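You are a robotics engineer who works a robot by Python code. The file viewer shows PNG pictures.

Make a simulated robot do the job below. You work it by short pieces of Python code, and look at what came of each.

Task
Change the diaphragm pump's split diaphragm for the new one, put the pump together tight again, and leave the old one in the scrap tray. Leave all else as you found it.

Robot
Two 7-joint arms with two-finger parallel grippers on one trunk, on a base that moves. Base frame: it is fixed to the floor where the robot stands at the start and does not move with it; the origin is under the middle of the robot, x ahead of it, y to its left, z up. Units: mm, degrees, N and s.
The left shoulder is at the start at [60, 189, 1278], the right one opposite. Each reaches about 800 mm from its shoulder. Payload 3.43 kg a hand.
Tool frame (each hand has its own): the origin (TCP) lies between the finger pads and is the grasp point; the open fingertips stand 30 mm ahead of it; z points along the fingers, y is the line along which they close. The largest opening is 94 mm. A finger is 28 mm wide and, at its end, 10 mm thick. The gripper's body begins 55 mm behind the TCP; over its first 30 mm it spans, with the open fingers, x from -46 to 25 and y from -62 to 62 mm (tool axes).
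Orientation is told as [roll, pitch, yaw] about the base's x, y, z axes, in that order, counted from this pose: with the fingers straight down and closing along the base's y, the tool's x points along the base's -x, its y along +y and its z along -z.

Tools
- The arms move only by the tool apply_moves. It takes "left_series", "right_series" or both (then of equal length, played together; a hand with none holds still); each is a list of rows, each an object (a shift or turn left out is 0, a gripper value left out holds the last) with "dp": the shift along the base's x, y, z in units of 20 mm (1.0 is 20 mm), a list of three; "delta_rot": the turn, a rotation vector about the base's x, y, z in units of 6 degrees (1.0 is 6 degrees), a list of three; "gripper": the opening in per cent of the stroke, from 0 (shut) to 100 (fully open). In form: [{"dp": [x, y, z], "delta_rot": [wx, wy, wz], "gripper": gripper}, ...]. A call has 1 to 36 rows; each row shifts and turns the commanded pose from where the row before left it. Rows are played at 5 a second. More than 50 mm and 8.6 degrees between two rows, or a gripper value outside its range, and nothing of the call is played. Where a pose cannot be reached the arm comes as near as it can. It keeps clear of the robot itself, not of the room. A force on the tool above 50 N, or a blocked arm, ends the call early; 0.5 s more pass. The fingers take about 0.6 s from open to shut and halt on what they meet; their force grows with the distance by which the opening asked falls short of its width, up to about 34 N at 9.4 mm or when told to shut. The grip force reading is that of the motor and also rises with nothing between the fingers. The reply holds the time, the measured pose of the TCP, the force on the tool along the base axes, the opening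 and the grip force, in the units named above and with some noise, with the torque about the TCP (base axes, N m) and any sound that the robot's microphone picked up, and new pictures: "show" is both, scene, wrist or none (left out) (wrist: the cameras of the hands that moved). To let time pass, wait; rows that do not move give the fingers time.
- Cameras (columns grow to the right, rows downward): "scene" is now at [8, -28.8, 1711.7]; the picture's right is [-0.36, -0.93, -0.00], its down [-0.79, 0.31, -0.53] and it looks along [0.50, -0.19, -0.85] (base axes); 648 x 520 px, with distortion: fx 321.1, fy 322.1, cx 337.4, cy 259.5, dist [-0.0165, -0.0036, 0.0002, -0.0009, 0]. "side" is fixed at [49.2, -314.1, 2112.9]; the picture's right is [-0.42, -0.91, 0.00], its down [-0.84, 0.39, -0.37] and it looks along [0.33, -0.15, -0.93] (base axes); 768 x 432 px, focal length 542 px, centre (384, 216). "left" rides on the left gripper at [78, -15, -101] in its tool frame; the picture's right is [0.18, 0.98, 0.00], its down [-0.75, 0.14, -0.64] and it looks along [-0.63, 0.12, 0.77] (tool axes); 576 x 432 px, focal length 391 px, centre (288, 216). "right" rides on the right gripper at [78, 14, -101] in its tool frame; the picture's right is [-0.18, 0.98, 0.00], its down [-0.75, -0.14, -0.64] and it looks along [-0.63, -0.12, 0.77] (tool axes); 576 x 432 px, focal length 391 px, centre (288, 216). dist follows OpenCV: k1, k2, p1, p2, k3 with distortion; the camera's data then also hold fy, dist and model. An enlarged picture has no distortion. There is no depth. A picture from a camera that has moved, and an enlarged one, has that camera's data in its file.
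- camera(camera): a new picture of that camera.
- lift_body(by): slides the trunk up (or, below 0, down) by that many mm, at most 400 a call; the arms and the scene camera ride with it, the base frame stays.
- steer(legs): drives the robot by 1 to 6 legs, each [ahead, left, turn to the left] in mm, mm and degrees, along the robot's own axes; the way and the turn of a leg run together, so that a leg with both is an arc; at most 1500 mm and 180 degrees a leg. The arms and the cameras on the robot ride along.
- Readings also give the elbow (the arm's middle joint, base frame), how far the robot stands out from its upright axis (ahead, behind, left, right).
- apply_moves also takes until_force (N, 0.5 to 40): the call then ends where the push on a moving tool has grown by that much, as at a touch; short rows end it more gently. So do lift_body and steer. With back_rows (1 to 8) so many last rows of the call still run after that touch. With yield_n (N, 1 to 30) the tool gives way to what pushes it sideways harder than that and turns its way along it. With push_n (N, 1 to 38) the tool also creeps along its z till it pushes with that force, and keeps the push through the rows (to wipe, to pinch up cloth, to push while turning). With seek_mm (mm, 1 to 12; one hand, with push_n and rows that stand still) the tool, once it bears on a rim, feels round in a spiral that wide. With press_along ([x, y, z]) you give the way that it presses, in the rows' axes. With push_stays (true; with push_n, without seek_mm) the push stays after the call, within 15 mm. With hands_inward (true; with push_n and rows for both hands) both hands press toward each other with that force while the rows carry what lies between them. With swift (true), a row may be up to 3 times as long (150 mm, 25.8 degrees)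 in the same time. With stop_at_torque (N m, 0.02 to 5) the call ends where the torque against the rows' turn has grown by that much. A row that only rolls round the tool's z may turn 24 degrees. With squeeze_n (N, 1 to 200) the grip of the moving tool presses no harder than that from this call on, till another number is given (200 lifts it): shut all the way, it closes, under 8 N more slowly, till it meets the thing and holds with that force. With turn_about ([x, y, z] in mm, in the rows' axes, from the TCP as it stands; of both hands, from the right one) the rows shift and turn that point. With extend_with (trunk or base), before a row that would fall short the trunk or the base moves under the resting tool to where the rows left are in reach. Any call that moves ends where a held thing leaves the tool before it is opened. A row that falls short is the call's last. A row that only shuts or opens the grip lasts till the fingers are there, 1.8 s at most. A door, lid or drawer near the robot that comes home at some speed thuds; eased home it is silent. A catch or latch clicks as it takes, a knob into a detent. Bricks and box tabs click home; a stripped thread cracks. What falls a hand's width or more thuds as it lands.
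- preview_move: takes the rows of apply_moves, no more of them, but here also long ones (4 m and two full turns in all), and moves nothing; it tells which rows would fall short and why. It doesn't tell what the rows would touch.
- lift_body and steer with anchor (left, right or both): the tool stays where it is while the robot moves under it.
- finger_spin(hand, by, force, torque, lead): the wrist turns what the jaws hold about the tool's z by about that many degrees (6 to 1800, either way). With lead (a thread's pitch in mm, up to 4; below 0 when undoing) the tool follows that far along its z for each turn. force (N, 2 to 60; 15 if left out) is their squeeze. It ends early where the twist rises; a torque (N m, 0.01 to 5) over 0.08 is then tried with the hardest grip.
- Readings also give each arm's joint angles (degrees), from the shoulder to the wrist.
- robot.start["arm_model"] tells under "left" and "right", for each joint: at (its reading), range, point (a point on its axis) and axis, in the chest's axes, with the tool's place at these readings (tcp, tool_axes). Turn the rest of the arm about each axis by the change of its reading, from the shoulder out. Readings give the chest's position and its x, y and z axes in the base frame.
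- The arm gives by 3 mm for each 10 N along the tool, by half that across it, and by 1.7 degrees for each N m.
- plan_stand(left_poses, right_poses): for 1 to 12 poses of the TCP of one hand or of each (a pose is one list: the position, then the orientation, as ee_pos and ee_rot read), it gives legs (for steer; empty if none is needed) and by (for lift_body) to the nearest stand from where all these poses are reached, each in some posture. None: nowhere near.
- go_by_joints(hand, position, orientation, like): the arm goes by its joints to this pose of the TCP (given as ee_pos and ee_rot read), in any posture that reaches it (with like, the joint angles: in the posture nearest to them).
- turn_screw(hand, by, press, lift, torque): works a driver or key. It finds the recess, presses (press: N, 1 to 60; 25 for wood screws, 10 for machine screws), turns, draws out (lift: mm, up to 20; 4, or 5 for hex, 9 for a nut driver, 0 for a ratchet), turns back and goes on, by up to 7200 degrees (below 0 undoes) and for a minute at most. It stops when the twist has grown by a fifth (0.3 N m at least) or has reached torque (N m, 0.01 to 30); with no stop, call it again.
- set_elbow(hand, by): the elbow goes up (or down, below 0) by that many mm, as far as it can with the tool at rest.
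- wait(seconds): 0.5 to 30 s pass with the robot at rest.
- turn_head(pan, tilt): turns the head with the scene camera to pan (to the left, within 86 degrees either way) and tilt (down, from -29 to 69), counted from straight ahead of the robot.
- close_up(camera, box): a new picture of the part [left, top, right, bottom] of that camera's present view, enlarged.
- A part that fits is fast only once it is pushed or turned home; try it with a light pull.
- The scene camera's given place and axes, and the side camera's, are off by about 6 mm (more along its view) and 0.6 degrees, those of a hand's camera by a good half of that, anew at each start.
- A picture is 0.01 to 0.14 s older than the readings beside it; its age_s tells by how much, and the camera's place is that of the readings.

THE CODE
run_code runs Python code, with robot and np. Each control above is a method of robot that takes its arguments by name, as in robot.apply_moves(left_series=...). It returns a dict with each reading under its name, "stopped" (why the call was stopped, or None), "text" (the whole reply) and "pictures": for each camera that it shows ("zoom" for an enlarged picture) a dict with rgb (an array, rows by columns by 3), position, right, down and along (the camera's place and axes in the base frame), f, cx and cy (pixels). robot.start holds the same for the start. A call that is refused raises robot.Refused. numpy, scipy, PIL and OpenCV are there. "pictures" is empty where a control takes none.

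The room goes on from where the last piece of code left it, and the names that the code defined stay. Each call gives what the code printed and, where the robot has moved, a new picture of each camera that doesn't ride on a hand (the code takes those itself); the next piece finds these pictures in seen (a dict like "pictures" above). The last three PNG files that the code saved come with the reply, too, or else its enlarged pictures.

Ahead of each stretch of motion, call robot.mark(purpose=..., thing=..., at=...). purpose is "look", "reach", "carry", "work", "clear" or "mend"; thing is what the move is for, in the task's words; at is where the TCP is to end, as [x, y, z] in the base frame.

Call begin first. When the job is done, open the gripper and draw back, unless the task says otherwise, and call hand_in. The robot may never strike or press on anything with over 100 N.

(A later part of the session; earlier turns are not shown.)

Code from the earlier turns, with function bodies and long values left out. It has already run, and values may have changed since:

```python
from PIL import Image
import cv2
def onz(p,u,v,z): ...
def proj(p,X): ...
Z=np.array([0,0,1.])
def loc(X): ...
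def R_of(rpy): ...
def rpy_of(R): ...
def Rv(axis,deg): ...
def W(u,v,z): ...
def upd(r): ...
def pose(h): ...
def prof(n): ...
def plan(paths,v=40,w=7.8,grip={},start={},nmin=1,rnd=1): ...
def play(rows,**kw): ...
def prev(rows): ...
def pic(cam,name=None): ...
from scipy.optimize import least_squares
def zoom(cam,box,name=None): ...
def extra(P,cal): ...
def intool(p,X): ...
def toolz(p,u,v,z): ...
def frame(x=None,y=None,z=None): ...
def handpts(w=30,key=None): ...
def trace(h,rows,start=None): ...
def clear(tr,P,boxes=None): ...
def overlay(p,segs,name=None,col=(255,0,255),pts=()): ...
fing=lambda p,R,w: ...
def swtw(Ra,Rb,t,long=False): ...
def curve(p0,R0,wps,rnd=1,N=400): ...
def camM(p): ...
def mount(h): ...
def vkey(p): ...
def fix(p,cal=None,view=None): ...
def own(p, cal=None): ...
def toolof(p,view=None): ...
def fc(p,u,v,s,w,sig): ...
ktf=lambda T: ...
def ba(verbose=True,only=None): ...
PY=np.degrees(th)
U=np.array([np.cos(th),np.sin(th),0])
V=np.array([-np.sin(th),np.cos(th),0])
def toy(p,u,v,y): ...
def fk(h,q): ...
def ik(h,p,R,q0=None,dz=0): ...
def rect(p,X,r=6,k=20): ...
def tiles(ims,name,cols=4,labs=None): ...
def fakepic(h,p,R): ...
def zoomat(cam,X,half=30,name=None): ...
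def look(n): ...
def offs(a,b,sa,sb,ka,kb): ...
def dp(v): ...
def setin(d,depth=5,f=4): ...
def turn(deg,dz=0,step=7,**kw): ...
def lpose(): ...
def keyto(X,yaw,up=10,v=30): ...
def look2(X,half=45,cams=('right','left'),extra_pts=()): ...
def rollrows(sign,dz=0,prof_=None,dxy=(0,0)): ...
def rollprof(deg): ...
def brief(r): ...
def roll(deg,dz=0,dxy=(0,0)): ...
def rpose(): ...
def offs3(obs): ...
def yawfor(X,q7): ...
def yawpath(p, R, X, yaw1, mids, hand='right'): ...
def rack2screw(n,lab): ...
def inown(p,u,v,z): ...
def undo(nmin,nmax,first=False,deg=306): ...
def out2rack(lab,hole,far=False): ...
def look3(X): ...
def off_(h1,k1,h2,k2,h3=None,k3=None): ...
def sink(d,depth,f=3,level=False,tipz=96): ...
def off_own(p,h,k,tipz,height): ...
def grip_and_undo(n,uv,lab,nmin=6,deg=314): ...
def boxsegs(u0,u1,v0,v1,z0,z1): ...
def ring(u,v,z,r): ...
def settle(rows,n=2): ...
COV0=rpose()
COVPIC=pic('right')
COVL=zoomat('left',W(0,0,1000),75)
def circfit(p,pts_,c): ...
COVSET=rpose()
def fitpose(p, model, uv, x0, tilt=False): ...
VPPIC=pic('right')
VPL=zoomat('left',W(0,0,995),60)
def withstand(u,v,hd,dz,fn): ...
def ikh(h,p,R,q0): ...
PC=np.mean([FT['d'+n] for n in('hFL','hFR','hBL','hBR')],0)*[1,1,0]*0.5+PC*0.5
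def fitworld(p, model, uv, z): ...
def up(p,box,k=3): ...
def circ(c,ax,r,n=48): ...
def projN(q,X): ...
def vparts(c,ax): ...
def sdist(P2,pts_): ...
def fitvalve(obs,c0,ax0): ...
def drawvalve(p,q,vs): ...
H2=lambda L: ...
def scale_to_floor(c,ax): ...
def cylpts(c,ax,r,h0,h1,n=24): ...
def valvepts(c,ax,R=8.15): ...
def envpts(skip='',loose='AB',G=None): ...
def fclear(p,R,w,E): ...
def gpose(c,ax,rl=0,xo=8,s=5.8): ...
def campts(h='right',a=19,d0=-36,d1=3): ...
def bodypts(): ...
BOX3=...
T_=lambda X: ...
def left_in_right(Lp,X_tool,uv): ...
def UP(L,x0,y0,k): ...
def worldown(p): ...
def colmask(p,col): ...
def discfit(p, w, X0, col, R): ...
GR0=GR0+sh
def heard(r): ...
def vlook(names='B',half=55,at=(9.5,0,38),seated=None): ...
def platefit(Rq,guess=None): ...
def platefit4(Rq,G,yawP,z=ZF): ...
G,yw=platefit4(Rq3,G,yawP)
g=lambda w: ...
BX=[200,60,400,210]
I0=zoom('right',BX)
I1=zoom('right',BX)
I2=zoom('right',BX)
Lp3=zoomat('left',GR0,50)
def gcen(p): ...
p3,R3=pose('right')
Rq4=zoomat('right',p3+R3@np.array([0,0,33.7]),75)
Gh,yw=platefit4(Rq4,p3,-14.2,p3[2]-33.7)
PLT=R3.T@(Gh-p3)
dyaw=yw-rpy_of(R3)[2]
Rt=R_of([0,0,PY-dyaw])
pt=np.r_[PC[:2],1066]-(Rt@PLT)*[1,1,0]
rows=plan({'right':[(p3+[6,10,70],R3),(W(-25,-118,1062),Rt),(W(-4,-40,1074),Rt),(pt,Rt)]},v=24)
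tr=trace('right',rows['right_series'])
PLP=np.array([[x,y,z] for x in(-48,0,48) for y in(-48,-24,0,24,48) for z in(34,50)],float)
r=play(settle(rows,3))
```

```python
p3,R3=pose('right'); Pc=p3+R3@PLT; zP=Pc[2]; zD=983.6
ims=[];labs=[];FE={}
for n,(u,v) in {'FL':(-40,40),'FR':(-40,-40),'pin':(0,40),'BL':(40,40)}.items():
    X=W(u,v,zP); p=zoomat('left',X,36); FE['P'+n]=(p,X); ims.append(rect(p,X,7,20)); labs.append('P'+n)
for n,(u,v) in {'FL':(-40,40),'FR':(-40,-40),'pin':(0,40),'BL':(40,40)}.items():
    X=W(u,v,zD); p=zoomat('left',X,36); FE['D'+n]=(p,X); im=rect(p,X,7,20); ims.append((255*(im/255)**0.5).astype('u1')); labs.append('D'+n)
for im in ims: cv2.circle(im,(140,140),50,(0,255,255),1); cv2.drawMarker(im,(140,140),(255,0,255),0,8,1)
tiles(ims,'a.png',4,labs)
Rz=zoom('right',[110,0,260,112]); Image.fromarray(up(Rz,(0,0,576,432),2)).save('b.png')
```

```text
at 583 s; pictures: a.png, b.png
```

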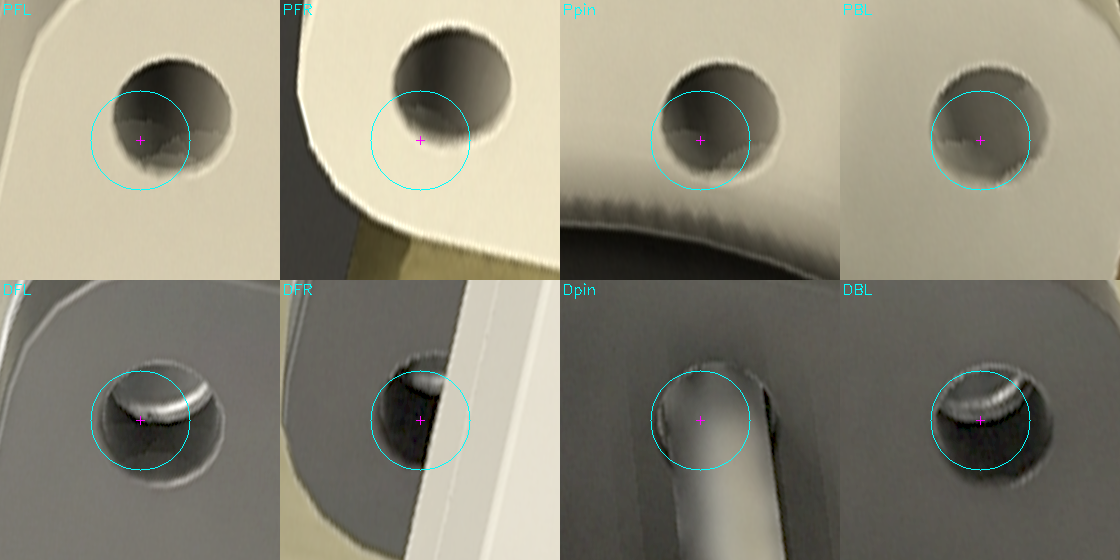

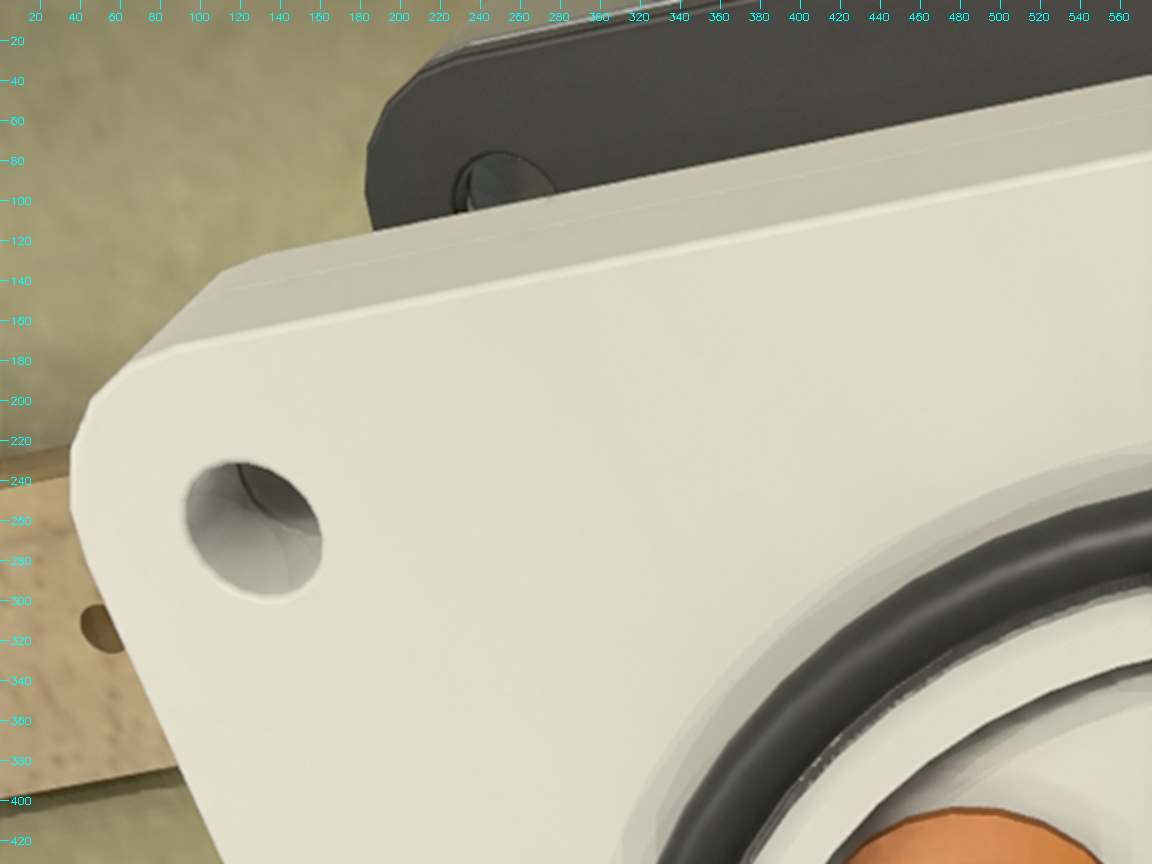

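```python
wr=worldown(Rz)
a=onz(wr,126.5,265.5,zP); b=onz(wr,252.5,101.5,zD); print('right cam plate FR',loc(a),'diaphragm FR',loc(b),'diff',(a-b)[:2])
Rz2=zoom('right',[300,0,450,112]); wr2=worldown(Rz2); Rz3=zoom('right',[340,100,436,172])
def darkhole(p,X,w,thr=0.85):
    im=p['rgb'].mean(2); c=proj(w,X); k=p['f']/np.linalg.norm(X-w['position'])
    yy,xx=np.mgrid[:im.shape[0],:im.shape[1]]; rr=np.hypot(xx-c[0],yy-c[1])/k
    bg=np.median(im[(rr>4.5)&(rr<6)]); m=(im<bg*thr)&(rr<5.5); n,lab=cv2.connectedComponents(m.astype('u1')); best=np.argmax([(lab==i).sum() for i in range(1,n)])+1
    P=np.argwhere(lab==best)[:,::-1].astype('f4'); hull=cv2.convexHull(P)[:,0]; Q=np.array([onz(w,u,v,X[2]) for u,v in hull])[:,:2]
    s=least_squares(lambda x:np.linalg.norm(Q-x[:2],axis=1)-x[2],[*Q.mean(0),3],loss='soft_l1',f_scale=0.05); return np.r_[s.x[:2],X[2]],round(s.x[2],2)
for p,(u,v) in((Rz,(-40,-40)),(Rz2,(-40,40)),(Rz3,(0,40))):
    X,rad=darkhole(p,W(u,v,zP)+(a-W(-40,-40,zP)),worldown(p),0.92); print((u,v),loc(X),rad)
# left camera, rigid fit of both parts
ql={k:fix(v[0]) for k,v in FE.items()}
offs_={'PFL':(172,117),'PFR':(173,85),'Ppin':(160,121),'PBL':(149,124),'DFL':(161,144),'DFR':(158,134),'Dpin':(157,139),'DBL':(154,144)}
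obs={k:proj(ql[k],FE[k][1]+np.array([(x-140)/20,-(y-140)/20,0])) for k,(x,y) in offs_.items()}
UVm={'FL':(-40,40),'FR':(-40,-40),'pin':(0,40),'BL':(40,40)}
for pre,z in(('P',zP),('D',zD)):
    f=lambda x:np.concatenate([proj(ql[pre+n],np.r_[PC[:2],z]+x[:3]+Rv(Z,PY+x[3])@np.r_[uv,0])-obs[pre+n] for n,uv in UVm.items()])
    s=least_squares(f,np.zeros(4)); print(pre,s.x,np.abs(s.fun).max())
```

```text
right cam plate FR [ -38.55  -41.31 1032.2 ] diaphragm FR [-39.3  -40.74 983.6 ] diff [ 0.61 -0.72]
(-40, -40) [ -38.71  -41.33 1032.2 ] 3.01
(-40, 40) [ -38.43   37.58 1032.2 ] 3.0
(0, 40) [   1.15   37.53 1032.2 ] 3.01
P [ 1.34 -3.16 -2.87 -0.27] 1.069130657521157
D [ 0.9  -1.14 -0.89 -0.13] 0.6351890551329689
at 583 s; pictures: 805_zoom.png, 806_zoom.png
```

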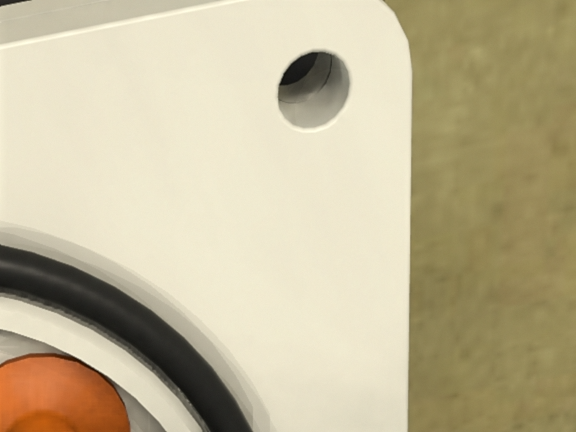

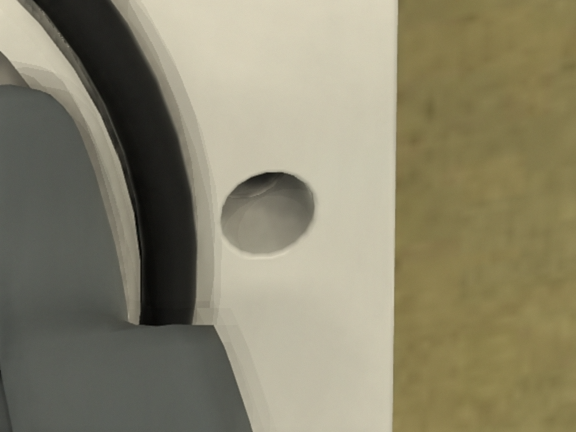

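```python
d=-1.0*U+1.55*V
rows=[{'dp':((d*0.8+[0,0,-1])/20).tolist(),'delta_rot':[0,0,0.17/6]},dp(d*0.2+[0,0,-1.5]),dp([0,0,-2]),dp([0,0,-2]),dp([0,0,-2]),dp([0,0,-2.5]),dp([0,0,-3])]+[dp([0,0,-3.6])]*4+[dp([0,0,-2]),dp([0,0,-1.5])]+[dp([0,0,-1])]*4
r=upd(robot.apply_moves(right_series=rows,until_force=3)); brief(r); heard(r)
Lh=zoomat('left',W(0,0,1000),80,'l_z.png'); I2=zoom('right',[170,40,400,212],'r_z.png')
```

```text
t 585.2 pos [428.4, -223.0, 1046.4] rot [0.3, -0.2, -12.3] F [1.1, -0.9, -0.9] T [0.03, -0.07, -0.03] w 33.6 gf 8.9 q7 44.9 stopped in row 11 (right hand): the force on the tool changed by as much as was asked; the commanded pose now lies on the row's line, as far along as the tool got
at 585 s; pictures: scene, side, l_z.png, r_z.png
```

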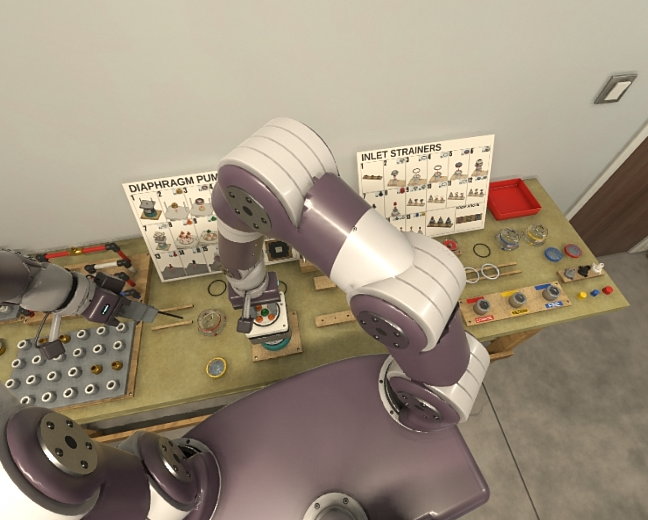

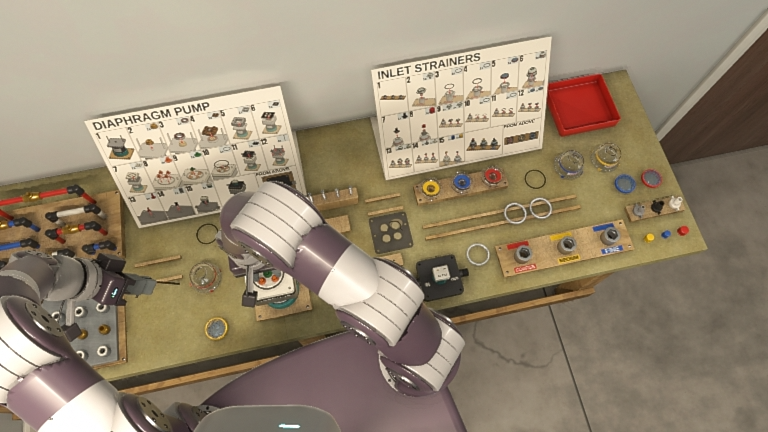

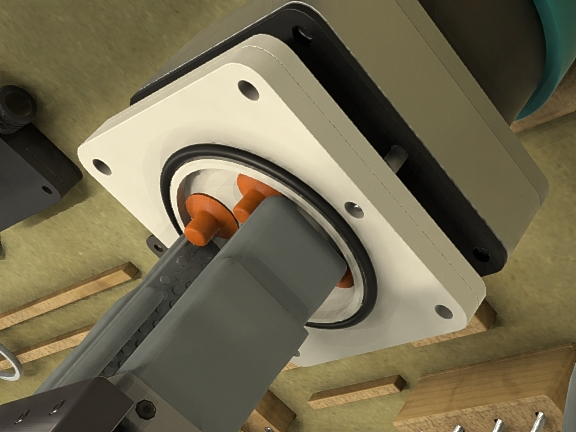

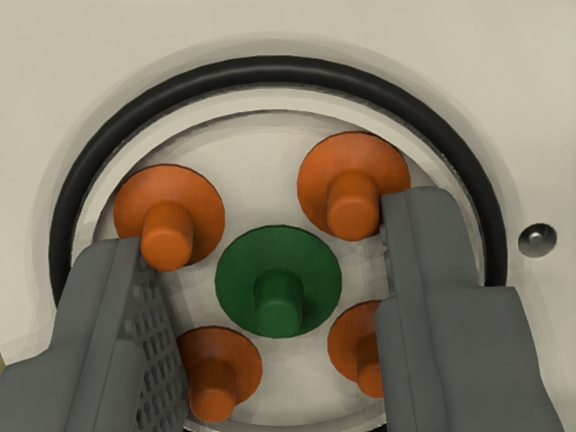

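```python
rows=[dp([0.3,-0.8,-0.5]),dp([0,0,-1.5])]+[dp([0,0,-2])]*4+[dp([0,0,-1.2])]*5
r=upd(robot.apply_moves(right_series=rows,until_force=4)); brief(r); heard(r)
Lh=zoomat('left',W(0,0,1000),80,'l_z.png'); I2=zoom('right',[170,40,400,212],'r_z.png')
```

```text
t 587.7 pos [426.5, -224.3, 1033.4] rot [0.3, -0.2, -12.3] F [2.4, 0.8, 0.5] T [0.03, -0.03, -0.05] w 33.6 gf 8.5 q7 44.7 stopped in row 10 (right hand): the force on the tool changed by as much as was asked; the commanded pose now lies on the row's line, as far along as the tool got
at 588 s; pictures: scene, side, l_z.png, r_z.png
```

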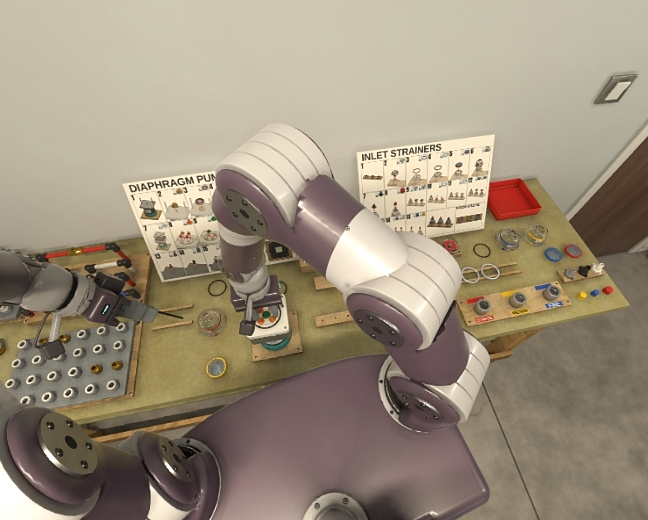

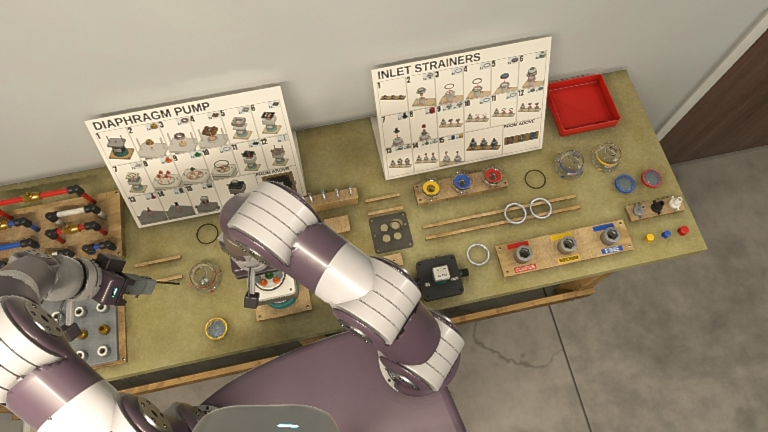

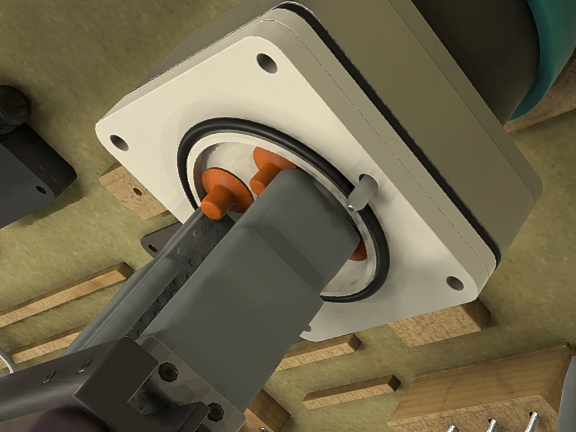

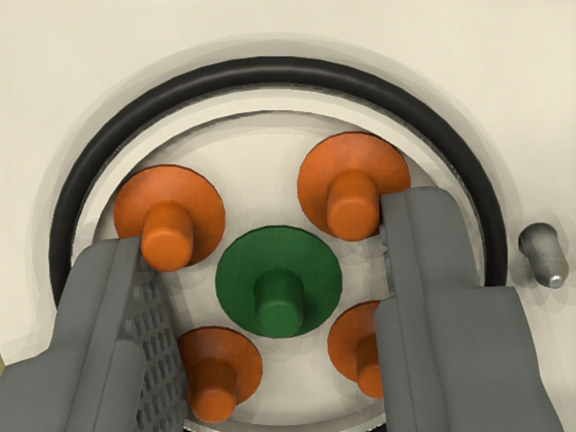

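```python
robot.mark(purpose='clear',thing='valve plate',at=[427,-224,1055])
r=upd(robot.apply_moves(right_series=[g(38),g(42),dp([0.5,0,3]),dp([0,0,7]),{**dp([0,0,8]),**g(54)},dp([0,0,4])])); brief(r); heard(r)
Lh=zoomat('left',W(0,0,1003),40,'l_z.png'); Rq5=zoomat('right',W(0,0,1000),75,'r_z.png')
print(VPL['f'],VPPIC['f'])
Image.fromarray(np.hstack([VPL['rgb'],VPPIC['rgb']])).save('a.png')
```

```text
t 589.3 pos [427.7, -224.7, 1055.3] rot [0.1, 0.0, -12.2] F [-0.1, -0.3, 0.4] T [-0.01, -0.02, 0.01] w 54.3 gf 0.0 q7 44.8 None
1408.0 391.1
at 589 s; pictures: scene, side, l_z.png, r_z.png, a.png
```

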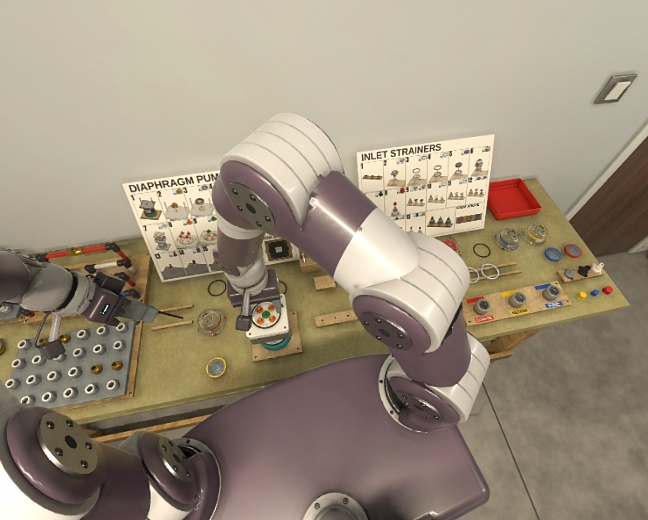

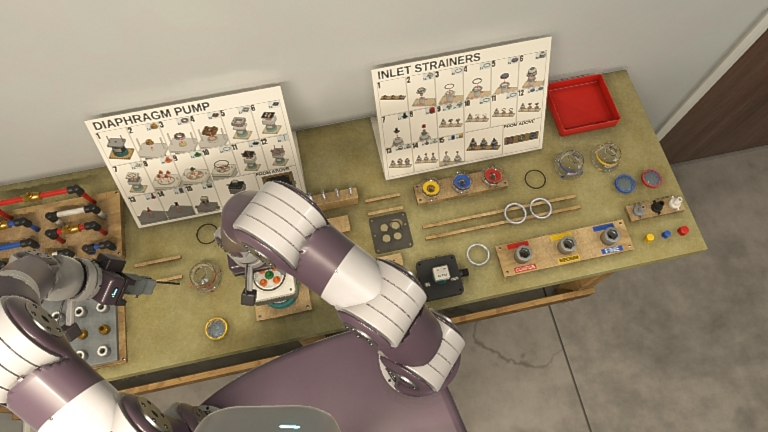

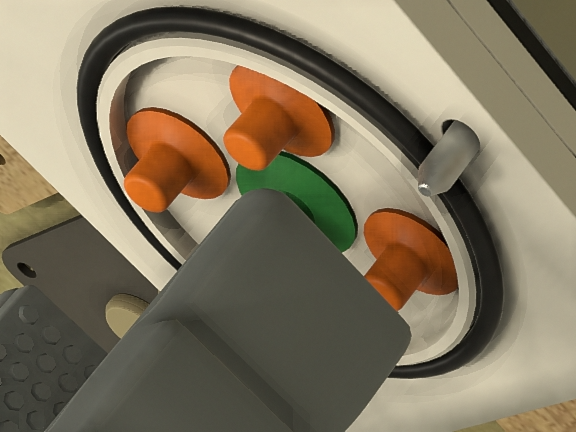

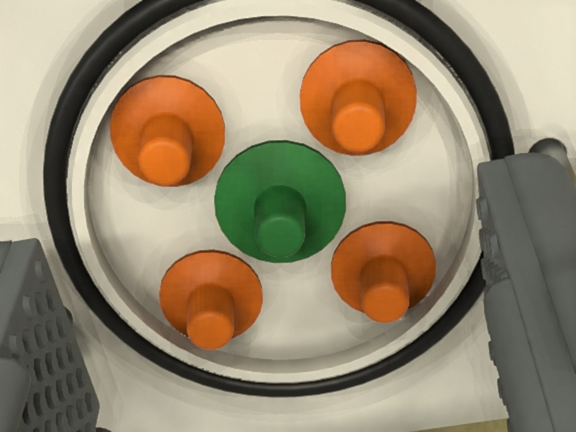

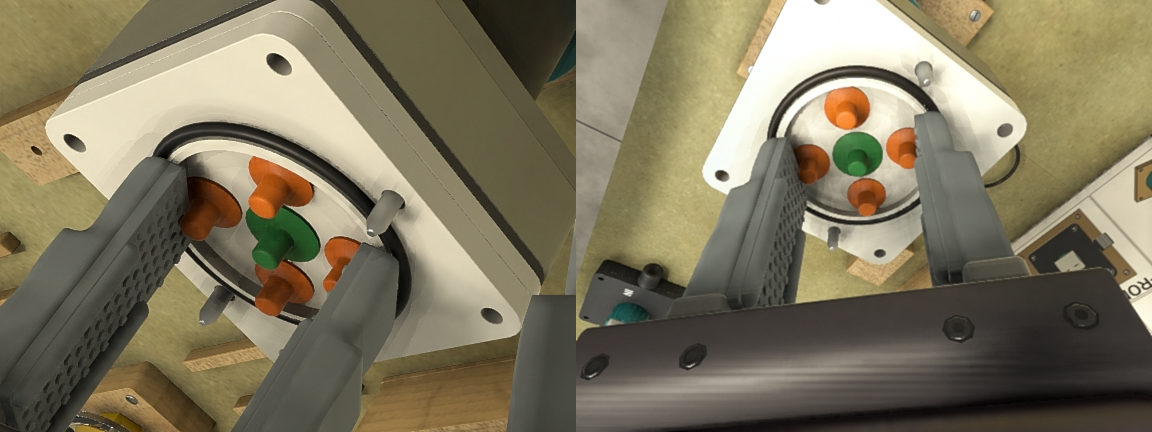

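```python
w5=worldown(Rq5); g0=discfit(Rq5,w5,W(0,0,999.6),'g',9.85); print(g0)
for s in[(-1,-1),(-1,1),(1,-1),(1,1)]:
    f=discfit(Rq5,w5,g0[0]+13.95*(s[0]*U+s[1]*V),'o',8.25); print(s,(loc(f[0])-loc(g0[0]))[:2].round(2),f[1:])
print(COVSET,COV0)
pc=COVSET[0] if isinstance(COVSET,tuple) else np.array(COVSET); Rc=COVSET[1] if isinstance(COVSET,tuple) else R_of([0,0,PY])
p3,R3=pose('right')
rows=plan({'right':[(W(-8,-75,1058),Rc),(W(-42,-300,1000),Rc),(pc+[0,0,32],Rc)]},v=42)
tr=trace('right',rows['right_series']); print(len(tr),clear(tr,handpts(54),BOX3)); prev(rows)
robot.mark(purpose='reach',thing='pump cover',at=pc.tolist())
r=play(settle(rows,2)); brief(r)
Rf=pic('right','r_full.png'); Lh=zoomat('left',W(0,0,1000),64,'l_z.png')
```

```text
(array([ 427.62, -223.8 ,  999.6 ]), np.float64(9.81), 358)
(-1, -1) [-13.8  -13.82] (np.float64(8.21), 320)
(-1, 1) [-13.85  13.65] (np.float64(8.19), 329)
(1, -1) [ 13.97 -13.72] (np.float64(8.22), 236)
(1, 1) [13.86 13.75] (np.float64(8.2), 244)
(array([ 299.41, -577.41,  924.38]), array([[-0.98,  0.22, -0.  ],
       [ 0.22,  0.98,  0.  ],
       [ 0.  ,  0.  , -1.  ]])) (array([ 428.19, -223.17, 1072.95]), array([[-0.98,  0.22, -0.  ],
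       [ 0.22,  0.98,  0.  ],
       [ 0.  ,  0.  , -1.  ]]))
13 (np.float64(14.2), 0, 'pin', array([-14., -37.,  30.]))
every row is in reach
t 593.4 pos [298.3, -578.2, 956.2] rot [0.1, 0.0, -12.3] F [-0.07, -0.06, -0.41] T [0.03, -0.01, 0.01] w 54.3 gf 0.2 q7 -28.7 None
at 593 s; pictures: scene, side, r_full.png, l_z.png
```

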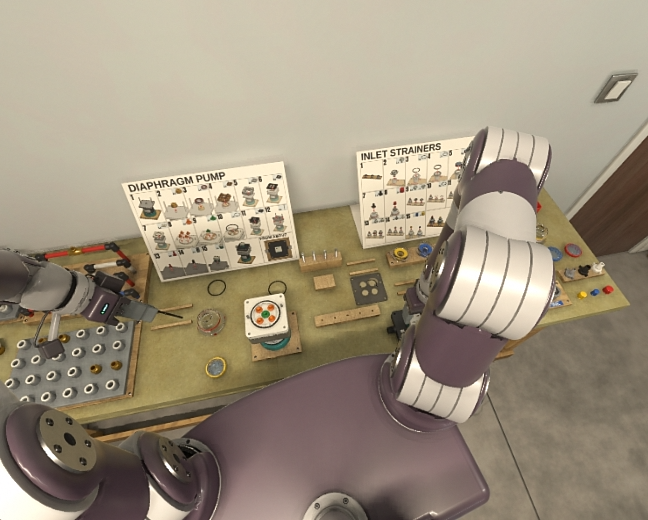

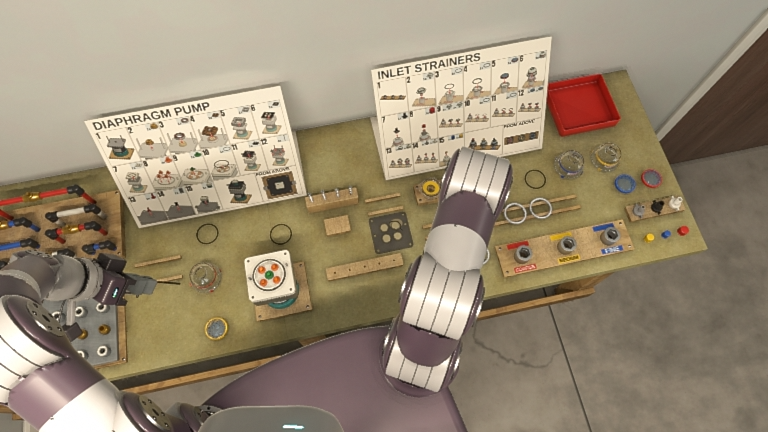

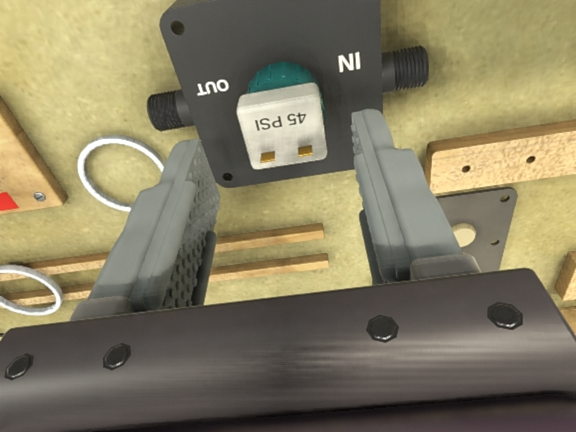

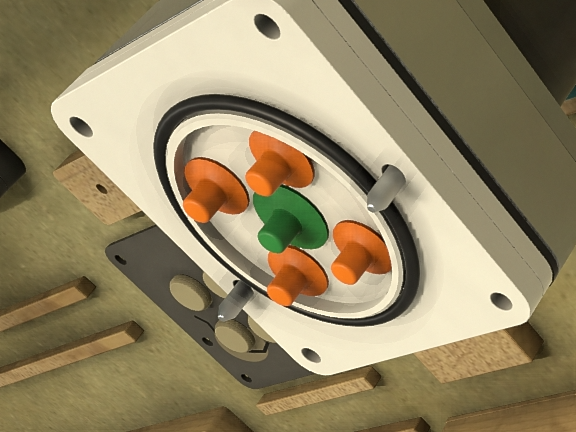

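```python
wf=worldown(Rf); p3,R3=pose('right'); zc=1018-(1072.95-924.38)
a=onz(wf,177,27,zc); b=onz(wf,227.3,177,zc); d=b-a; yw=np.degrees(np.arctan2(d[1],d[0])); C=(a+b)/2+Rv(Z,yw)@np.array([0,40,0]); print(np.linalg.norm(d),yw,C,R3.T@(C-p3))
for uv in[(238,98),(320,89),(326,162),(250,169)]: print((R3.T@(onz(wf,*uv,1057-148.6)-p3)).round(1),end=' ')
Image.fromarray(np.hstack([Rf['rgb'],COVPIC['rgb']])).save('a.png')
```

```text
80.5919327902063 -12.480175712227462 [ 298.98 -577.65  869.43] [-0.55  0.53 86.77]
[ 19.2 -13.4  47.8] [17.  18.4 47.8] [-16.   16.8  47.8] [-13.5 -16.7  47.8]
at 593 s; pictures: a.png
```

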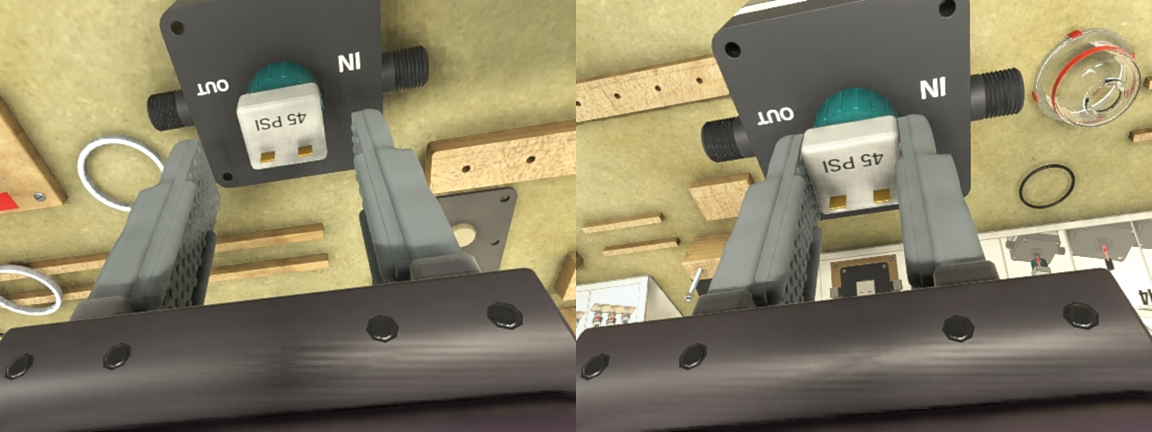

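```python
tg=np.r_[C[:2],924.4]
r=play(plan({'right':[(tg,R_of([0,0,yw]))]},v=12),until_force=8); brief(r)
r=upd(robot.apply_moves(right_series=[{'gripper':0},{}],squeeze_n=200)); brief(r)
p3,R3=pose('right'); CPK=(p3.copy(),R3.copy())
robot.mark(purpose='carry',thing='pump cover, back onto the pump',at=[428.2,-223.2,1073])
Rt=R_of([0,0,PY]); pt=np.r_[PC[:2],1092]
rows=plan({'right':[(p3+[1,2,30],R3),(W(-35,-250,1050),Rt),(W(-10,-125,1096),Rt),(W(0,-30,1098),Rt),(pt,Rt)]},v=36)
CVP=np.array([[x,y,z] for x in(-48,0,48) for y in(-48,-24,0,24,48) for z in(55,76)]+[[0,s*72,z] for s in(-1,1) for z in(56,76)],float)
B4={k:v for k,v in BOX3.items() if k not in('cover','cswitch')}; B4['pump']=([-49,-49,850],[49,49,1011])
tr=trace('right',rows['right_series']); print(len(tr),clear(tr,CVP,B4),clear(tr[:-4],CVP,B4)); prev(rows)
r=play(settle(rows,3)); brief(r); heard(r)
Rf=pic('right','r_full.png'); Lh=zoomat('left',W(0,0,1010),80,'l_z.png')
```

```text
t 595.2 pos [301.0, -576.5, 925.8] rot [0.2, 0.1, -12.8] F [-1.3, -0.1, 0.9] T [0.0, 0.0, 0.01] w 54.3 gf 0.1 q7 -29.0 None
t 596.2 pos [300.8, -576.1, 926.1] rot [0.0, 0.0, -12.8] F [-0.11, -0.47, 0.59] T [-0.02, -0.04, 0.01] w 32.6 gf 33.8 q7 -29.3 None
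16 (np.float64(5.0), 15, 'pump', array([-48., -48.,  76.])) (np.float64(9.8), 11, 'pump', array([ 0., 72., 76.]))
every row is in reach
t 600.7 pos [428.7, -224.9, 1090.4] rot [0.1, -0.1, -12.3] F [0.18, 0.32, -2.17] T [-0.04, 0.02, 0.02] w 32.6 gf 33.5 q7 45.0 None
at 601 s; pictures: scene, side, r_full.png, l_z.png
```

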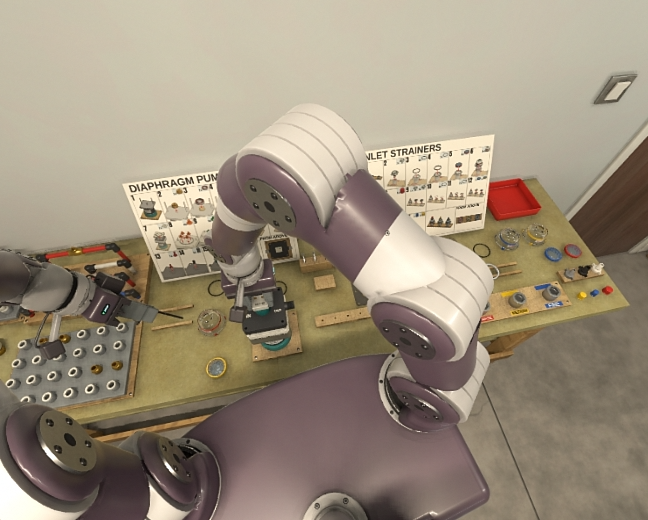

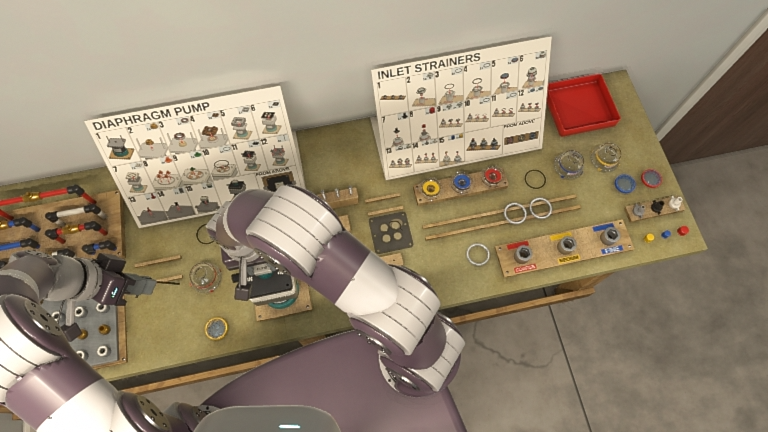

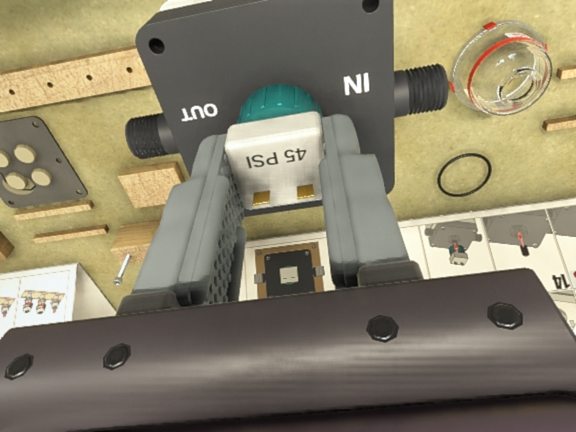

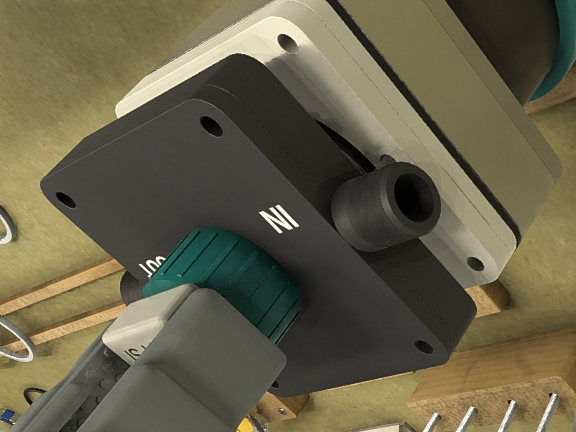

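```python
p3,R3=pose('right'); zC=p3[2]-56.7; zT=997.4
ims=[];labs=[];FE={}
for pre,z,L in(('C',zC,{'FL':(-40,40),'FR':(-40,-40),'BL':(40,40)}),('T',zT,{'FL':(-40,40),'BL':(40,40)})):
  for n,(u,v) in L.items():
    X=W(u,v,z); p=zoomat('left',X,36); FE[pre+n]=(p,X); im=rect(p,X,7,20); ims.append((255*(im/255)**0.6).astype('u1')); labs.append(pre+n)
for n,(u,v) in {'FL':(-40,40),'FR':(-40,-40)}.items():
    X=W(u,v,zC); p=zoomat('right',X,36); FE['R'+n]=(p,X); im=rect(p,X,7,20); ims.append((255*(im/255)**0.6).astype('u1')); labs.append('R'+n)
for im in ims: cv2.circle(im,(140,140),60,(0,255,255),1); cv2.drawMarker(im,(140,140),(255,0,255),0,8,1)
tiles(ims,'a.png',4,labs)
Rz=zoom('right',[120,0,216,72]); 
def rsq(z,h=48,r=8):
    P=[]
    for (sx,sy),a0 in(((1,1),0),((-1,1),90),((-1,-1),180),((1,-1),270)):
        P+=[W(sx*(h-r)+r*np.cos(np.radians(a0+a)),sy*(h-r)+r*np.sin(np.radians(a0+a)),z) for a in range(0,91,15)]
    return P+P[:1]
Image.fromarray(cv2.resize(overlay(Rz,[rsq(zT),rsq(zC)]),None,fx=2,fy=2,interpolation=cv2.INTER_CUBIC)).save('b.png')
```

```text
at 601 s; pictures: a.png, b.png
```

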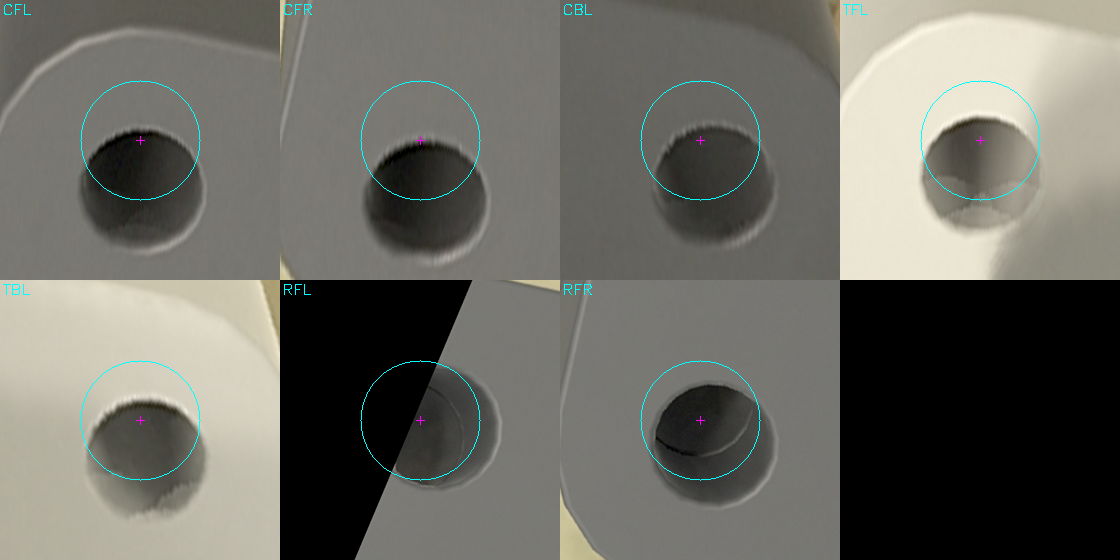

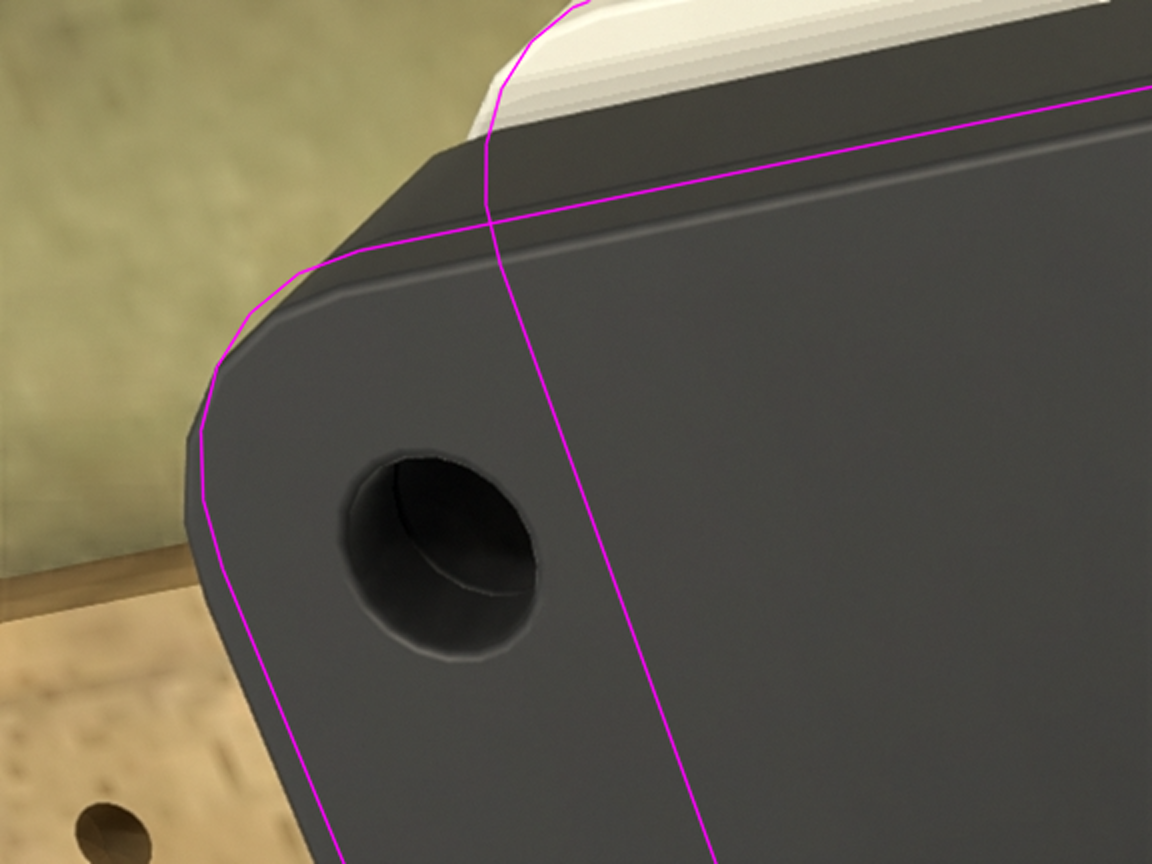

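```python
rows=[dp([-0.2,0.1,-1]),dp([0,0,-1.5])]+[dp([0,0,-2])]*6+[dp([0,0,-1.2])]*5
r=upd(robot.apply_moves(right_series=rows,until_force=6)); brief(r); heard(r)
Lh=zoomat('left',W(-20,40,1000),50); 
Image.fromarray(np.hstack([Lh['rgb'],COVL['rgb']])).save('a.png')
```

```text
t 602.2 pos [428.4, -223.4, 1086.8] rot [0.0, -0.1, -12.3] F [0.0, 0.0, -1.4] T [-0.04, -0.03, -0.02] w 32.6 gf 34.8 q7 45.4 stopped in row 5 (right hand): the force on the tool changed by as much as was asked; the commanded pose now lies on the row's line, as far along as the tool got
at 602 s; pictures: scene, side, a.png
```

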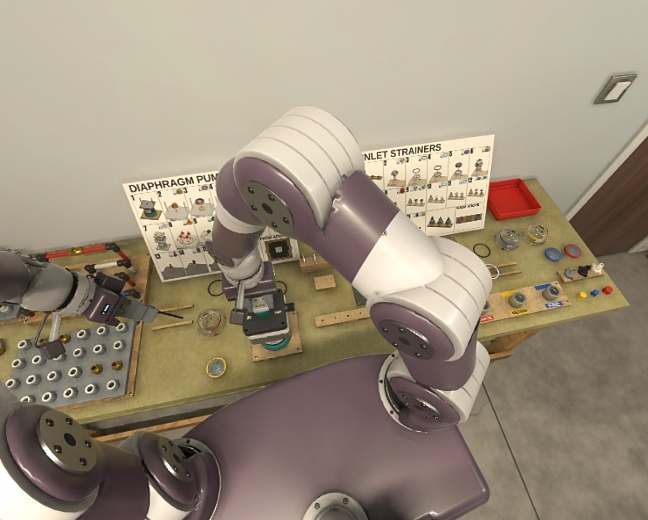

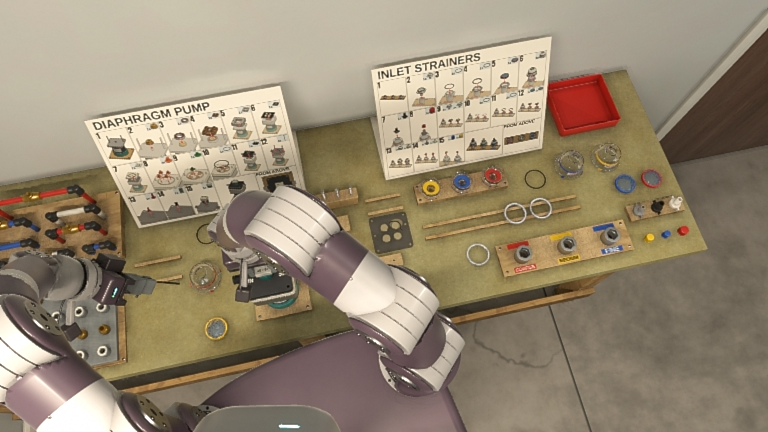

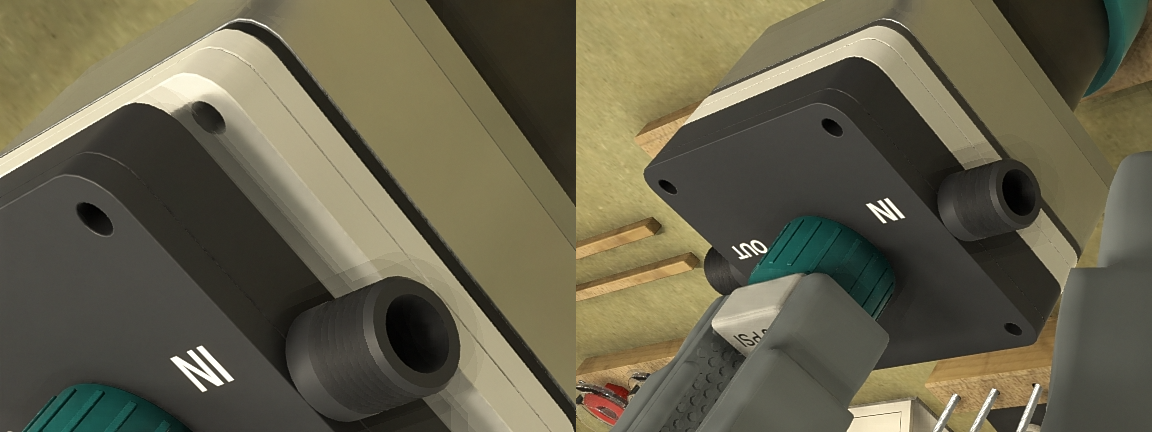

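```python
def covlook():
    global FE
    p3,R3=pose('right'); zC=p3[2]-56.7
    ims=[];labs=[];FE={}
    for pre,z,L in(('C',zC,{'FL':(-40,40),'FR':(-40,-40),'BL':(40,40)}),('T',zT,{'FL':(-40,40),'BL':(40,40)})):
      for n,(u,v) in L.items():
        X=W(u,v,z); p=zoomat('left',X,36); FE[pre+n]=(p,X); im=rect(p,X,7,20); ims.append((255*(im/255)**0.6).astype('u1')); labs.append(pre+n)
    for n,(u,v) in {'FL':(-40,40),'FR':(-40,-40)}.items():
        X=W(u,v,zC); p=zoomat('right',X,36); FE['R'+n]=(p,X); im=rect(p,X,7,20); ims.append((255*(im/255)**0.6).astype('u1')); labs.append('R'+n)
    for im in ims: cv2.circle(im,(140,140),60,(0,255,255),1); cv2.drawMarker(im,(140,140),(255,0,255),0,8,1)
    tiles(ims,'a.png',4,labs)
    Rz=zoom('right',[120,0,216,72])
    Image.fromarray(cv2.resize(overlay(Rz,[rsq(zT),rsq(zC)]),None,fx=2,fy=2,interpolation=cv2.INTER_CUBIC)).save('b.png')
covlook()
```

```text
at 602 s; pictures: a.png, b.png
```

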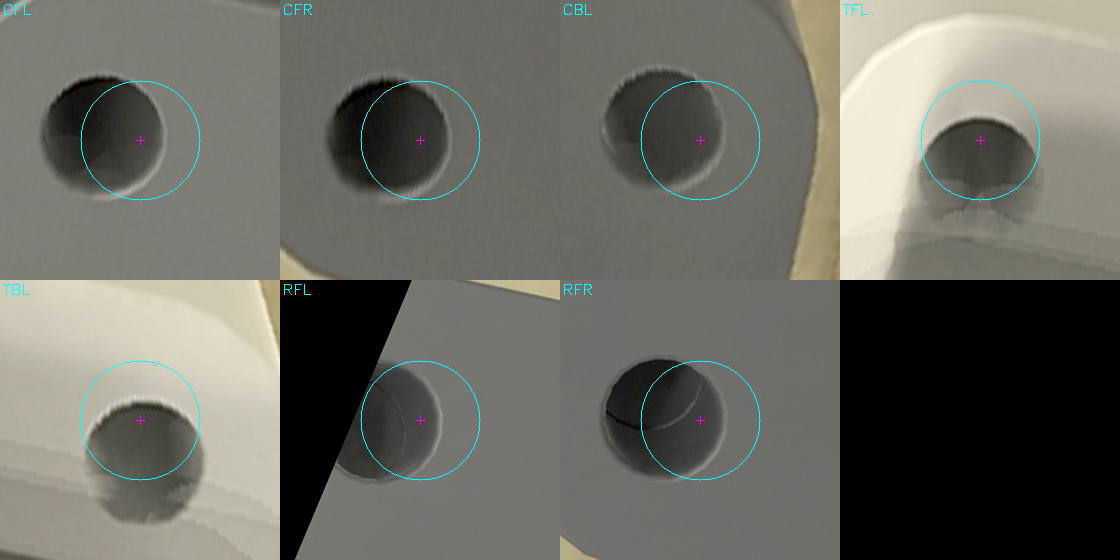

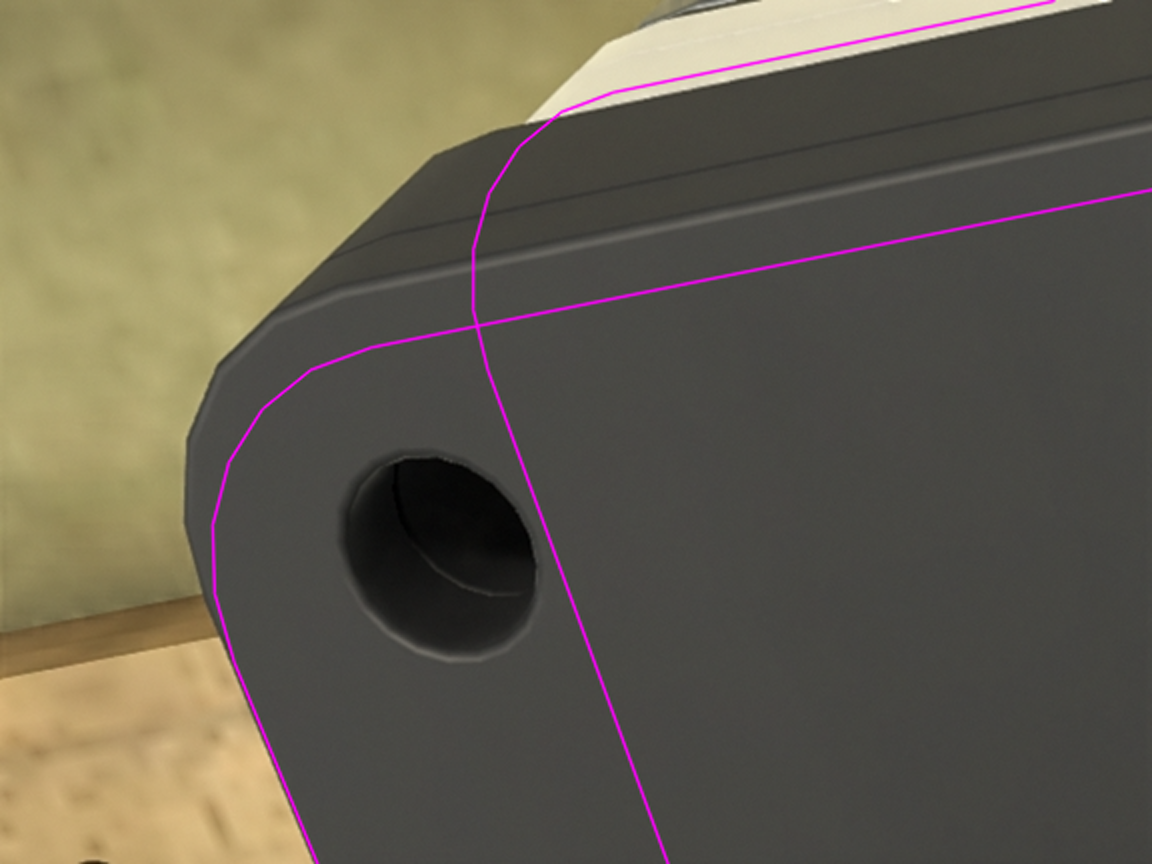

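```python
r=upd(robot.apply_moves(right_series=[dp([1.3,-1.0,0.6]),dp([0.8,-0.5,-0.3]),{},{}])); brief(r)
covlook()
```

```text
t 603.1 pos [429.4, -225.6, 1086.8] rot [0.1, -0.1, -12.3] F [0.27, 0.11, -1.78] T [0.02, -0.01, 0.0] w 32.6 gf 34.8 q7 44.9 None
at 603 s; pictures: scene, side, a.png, b.png
```

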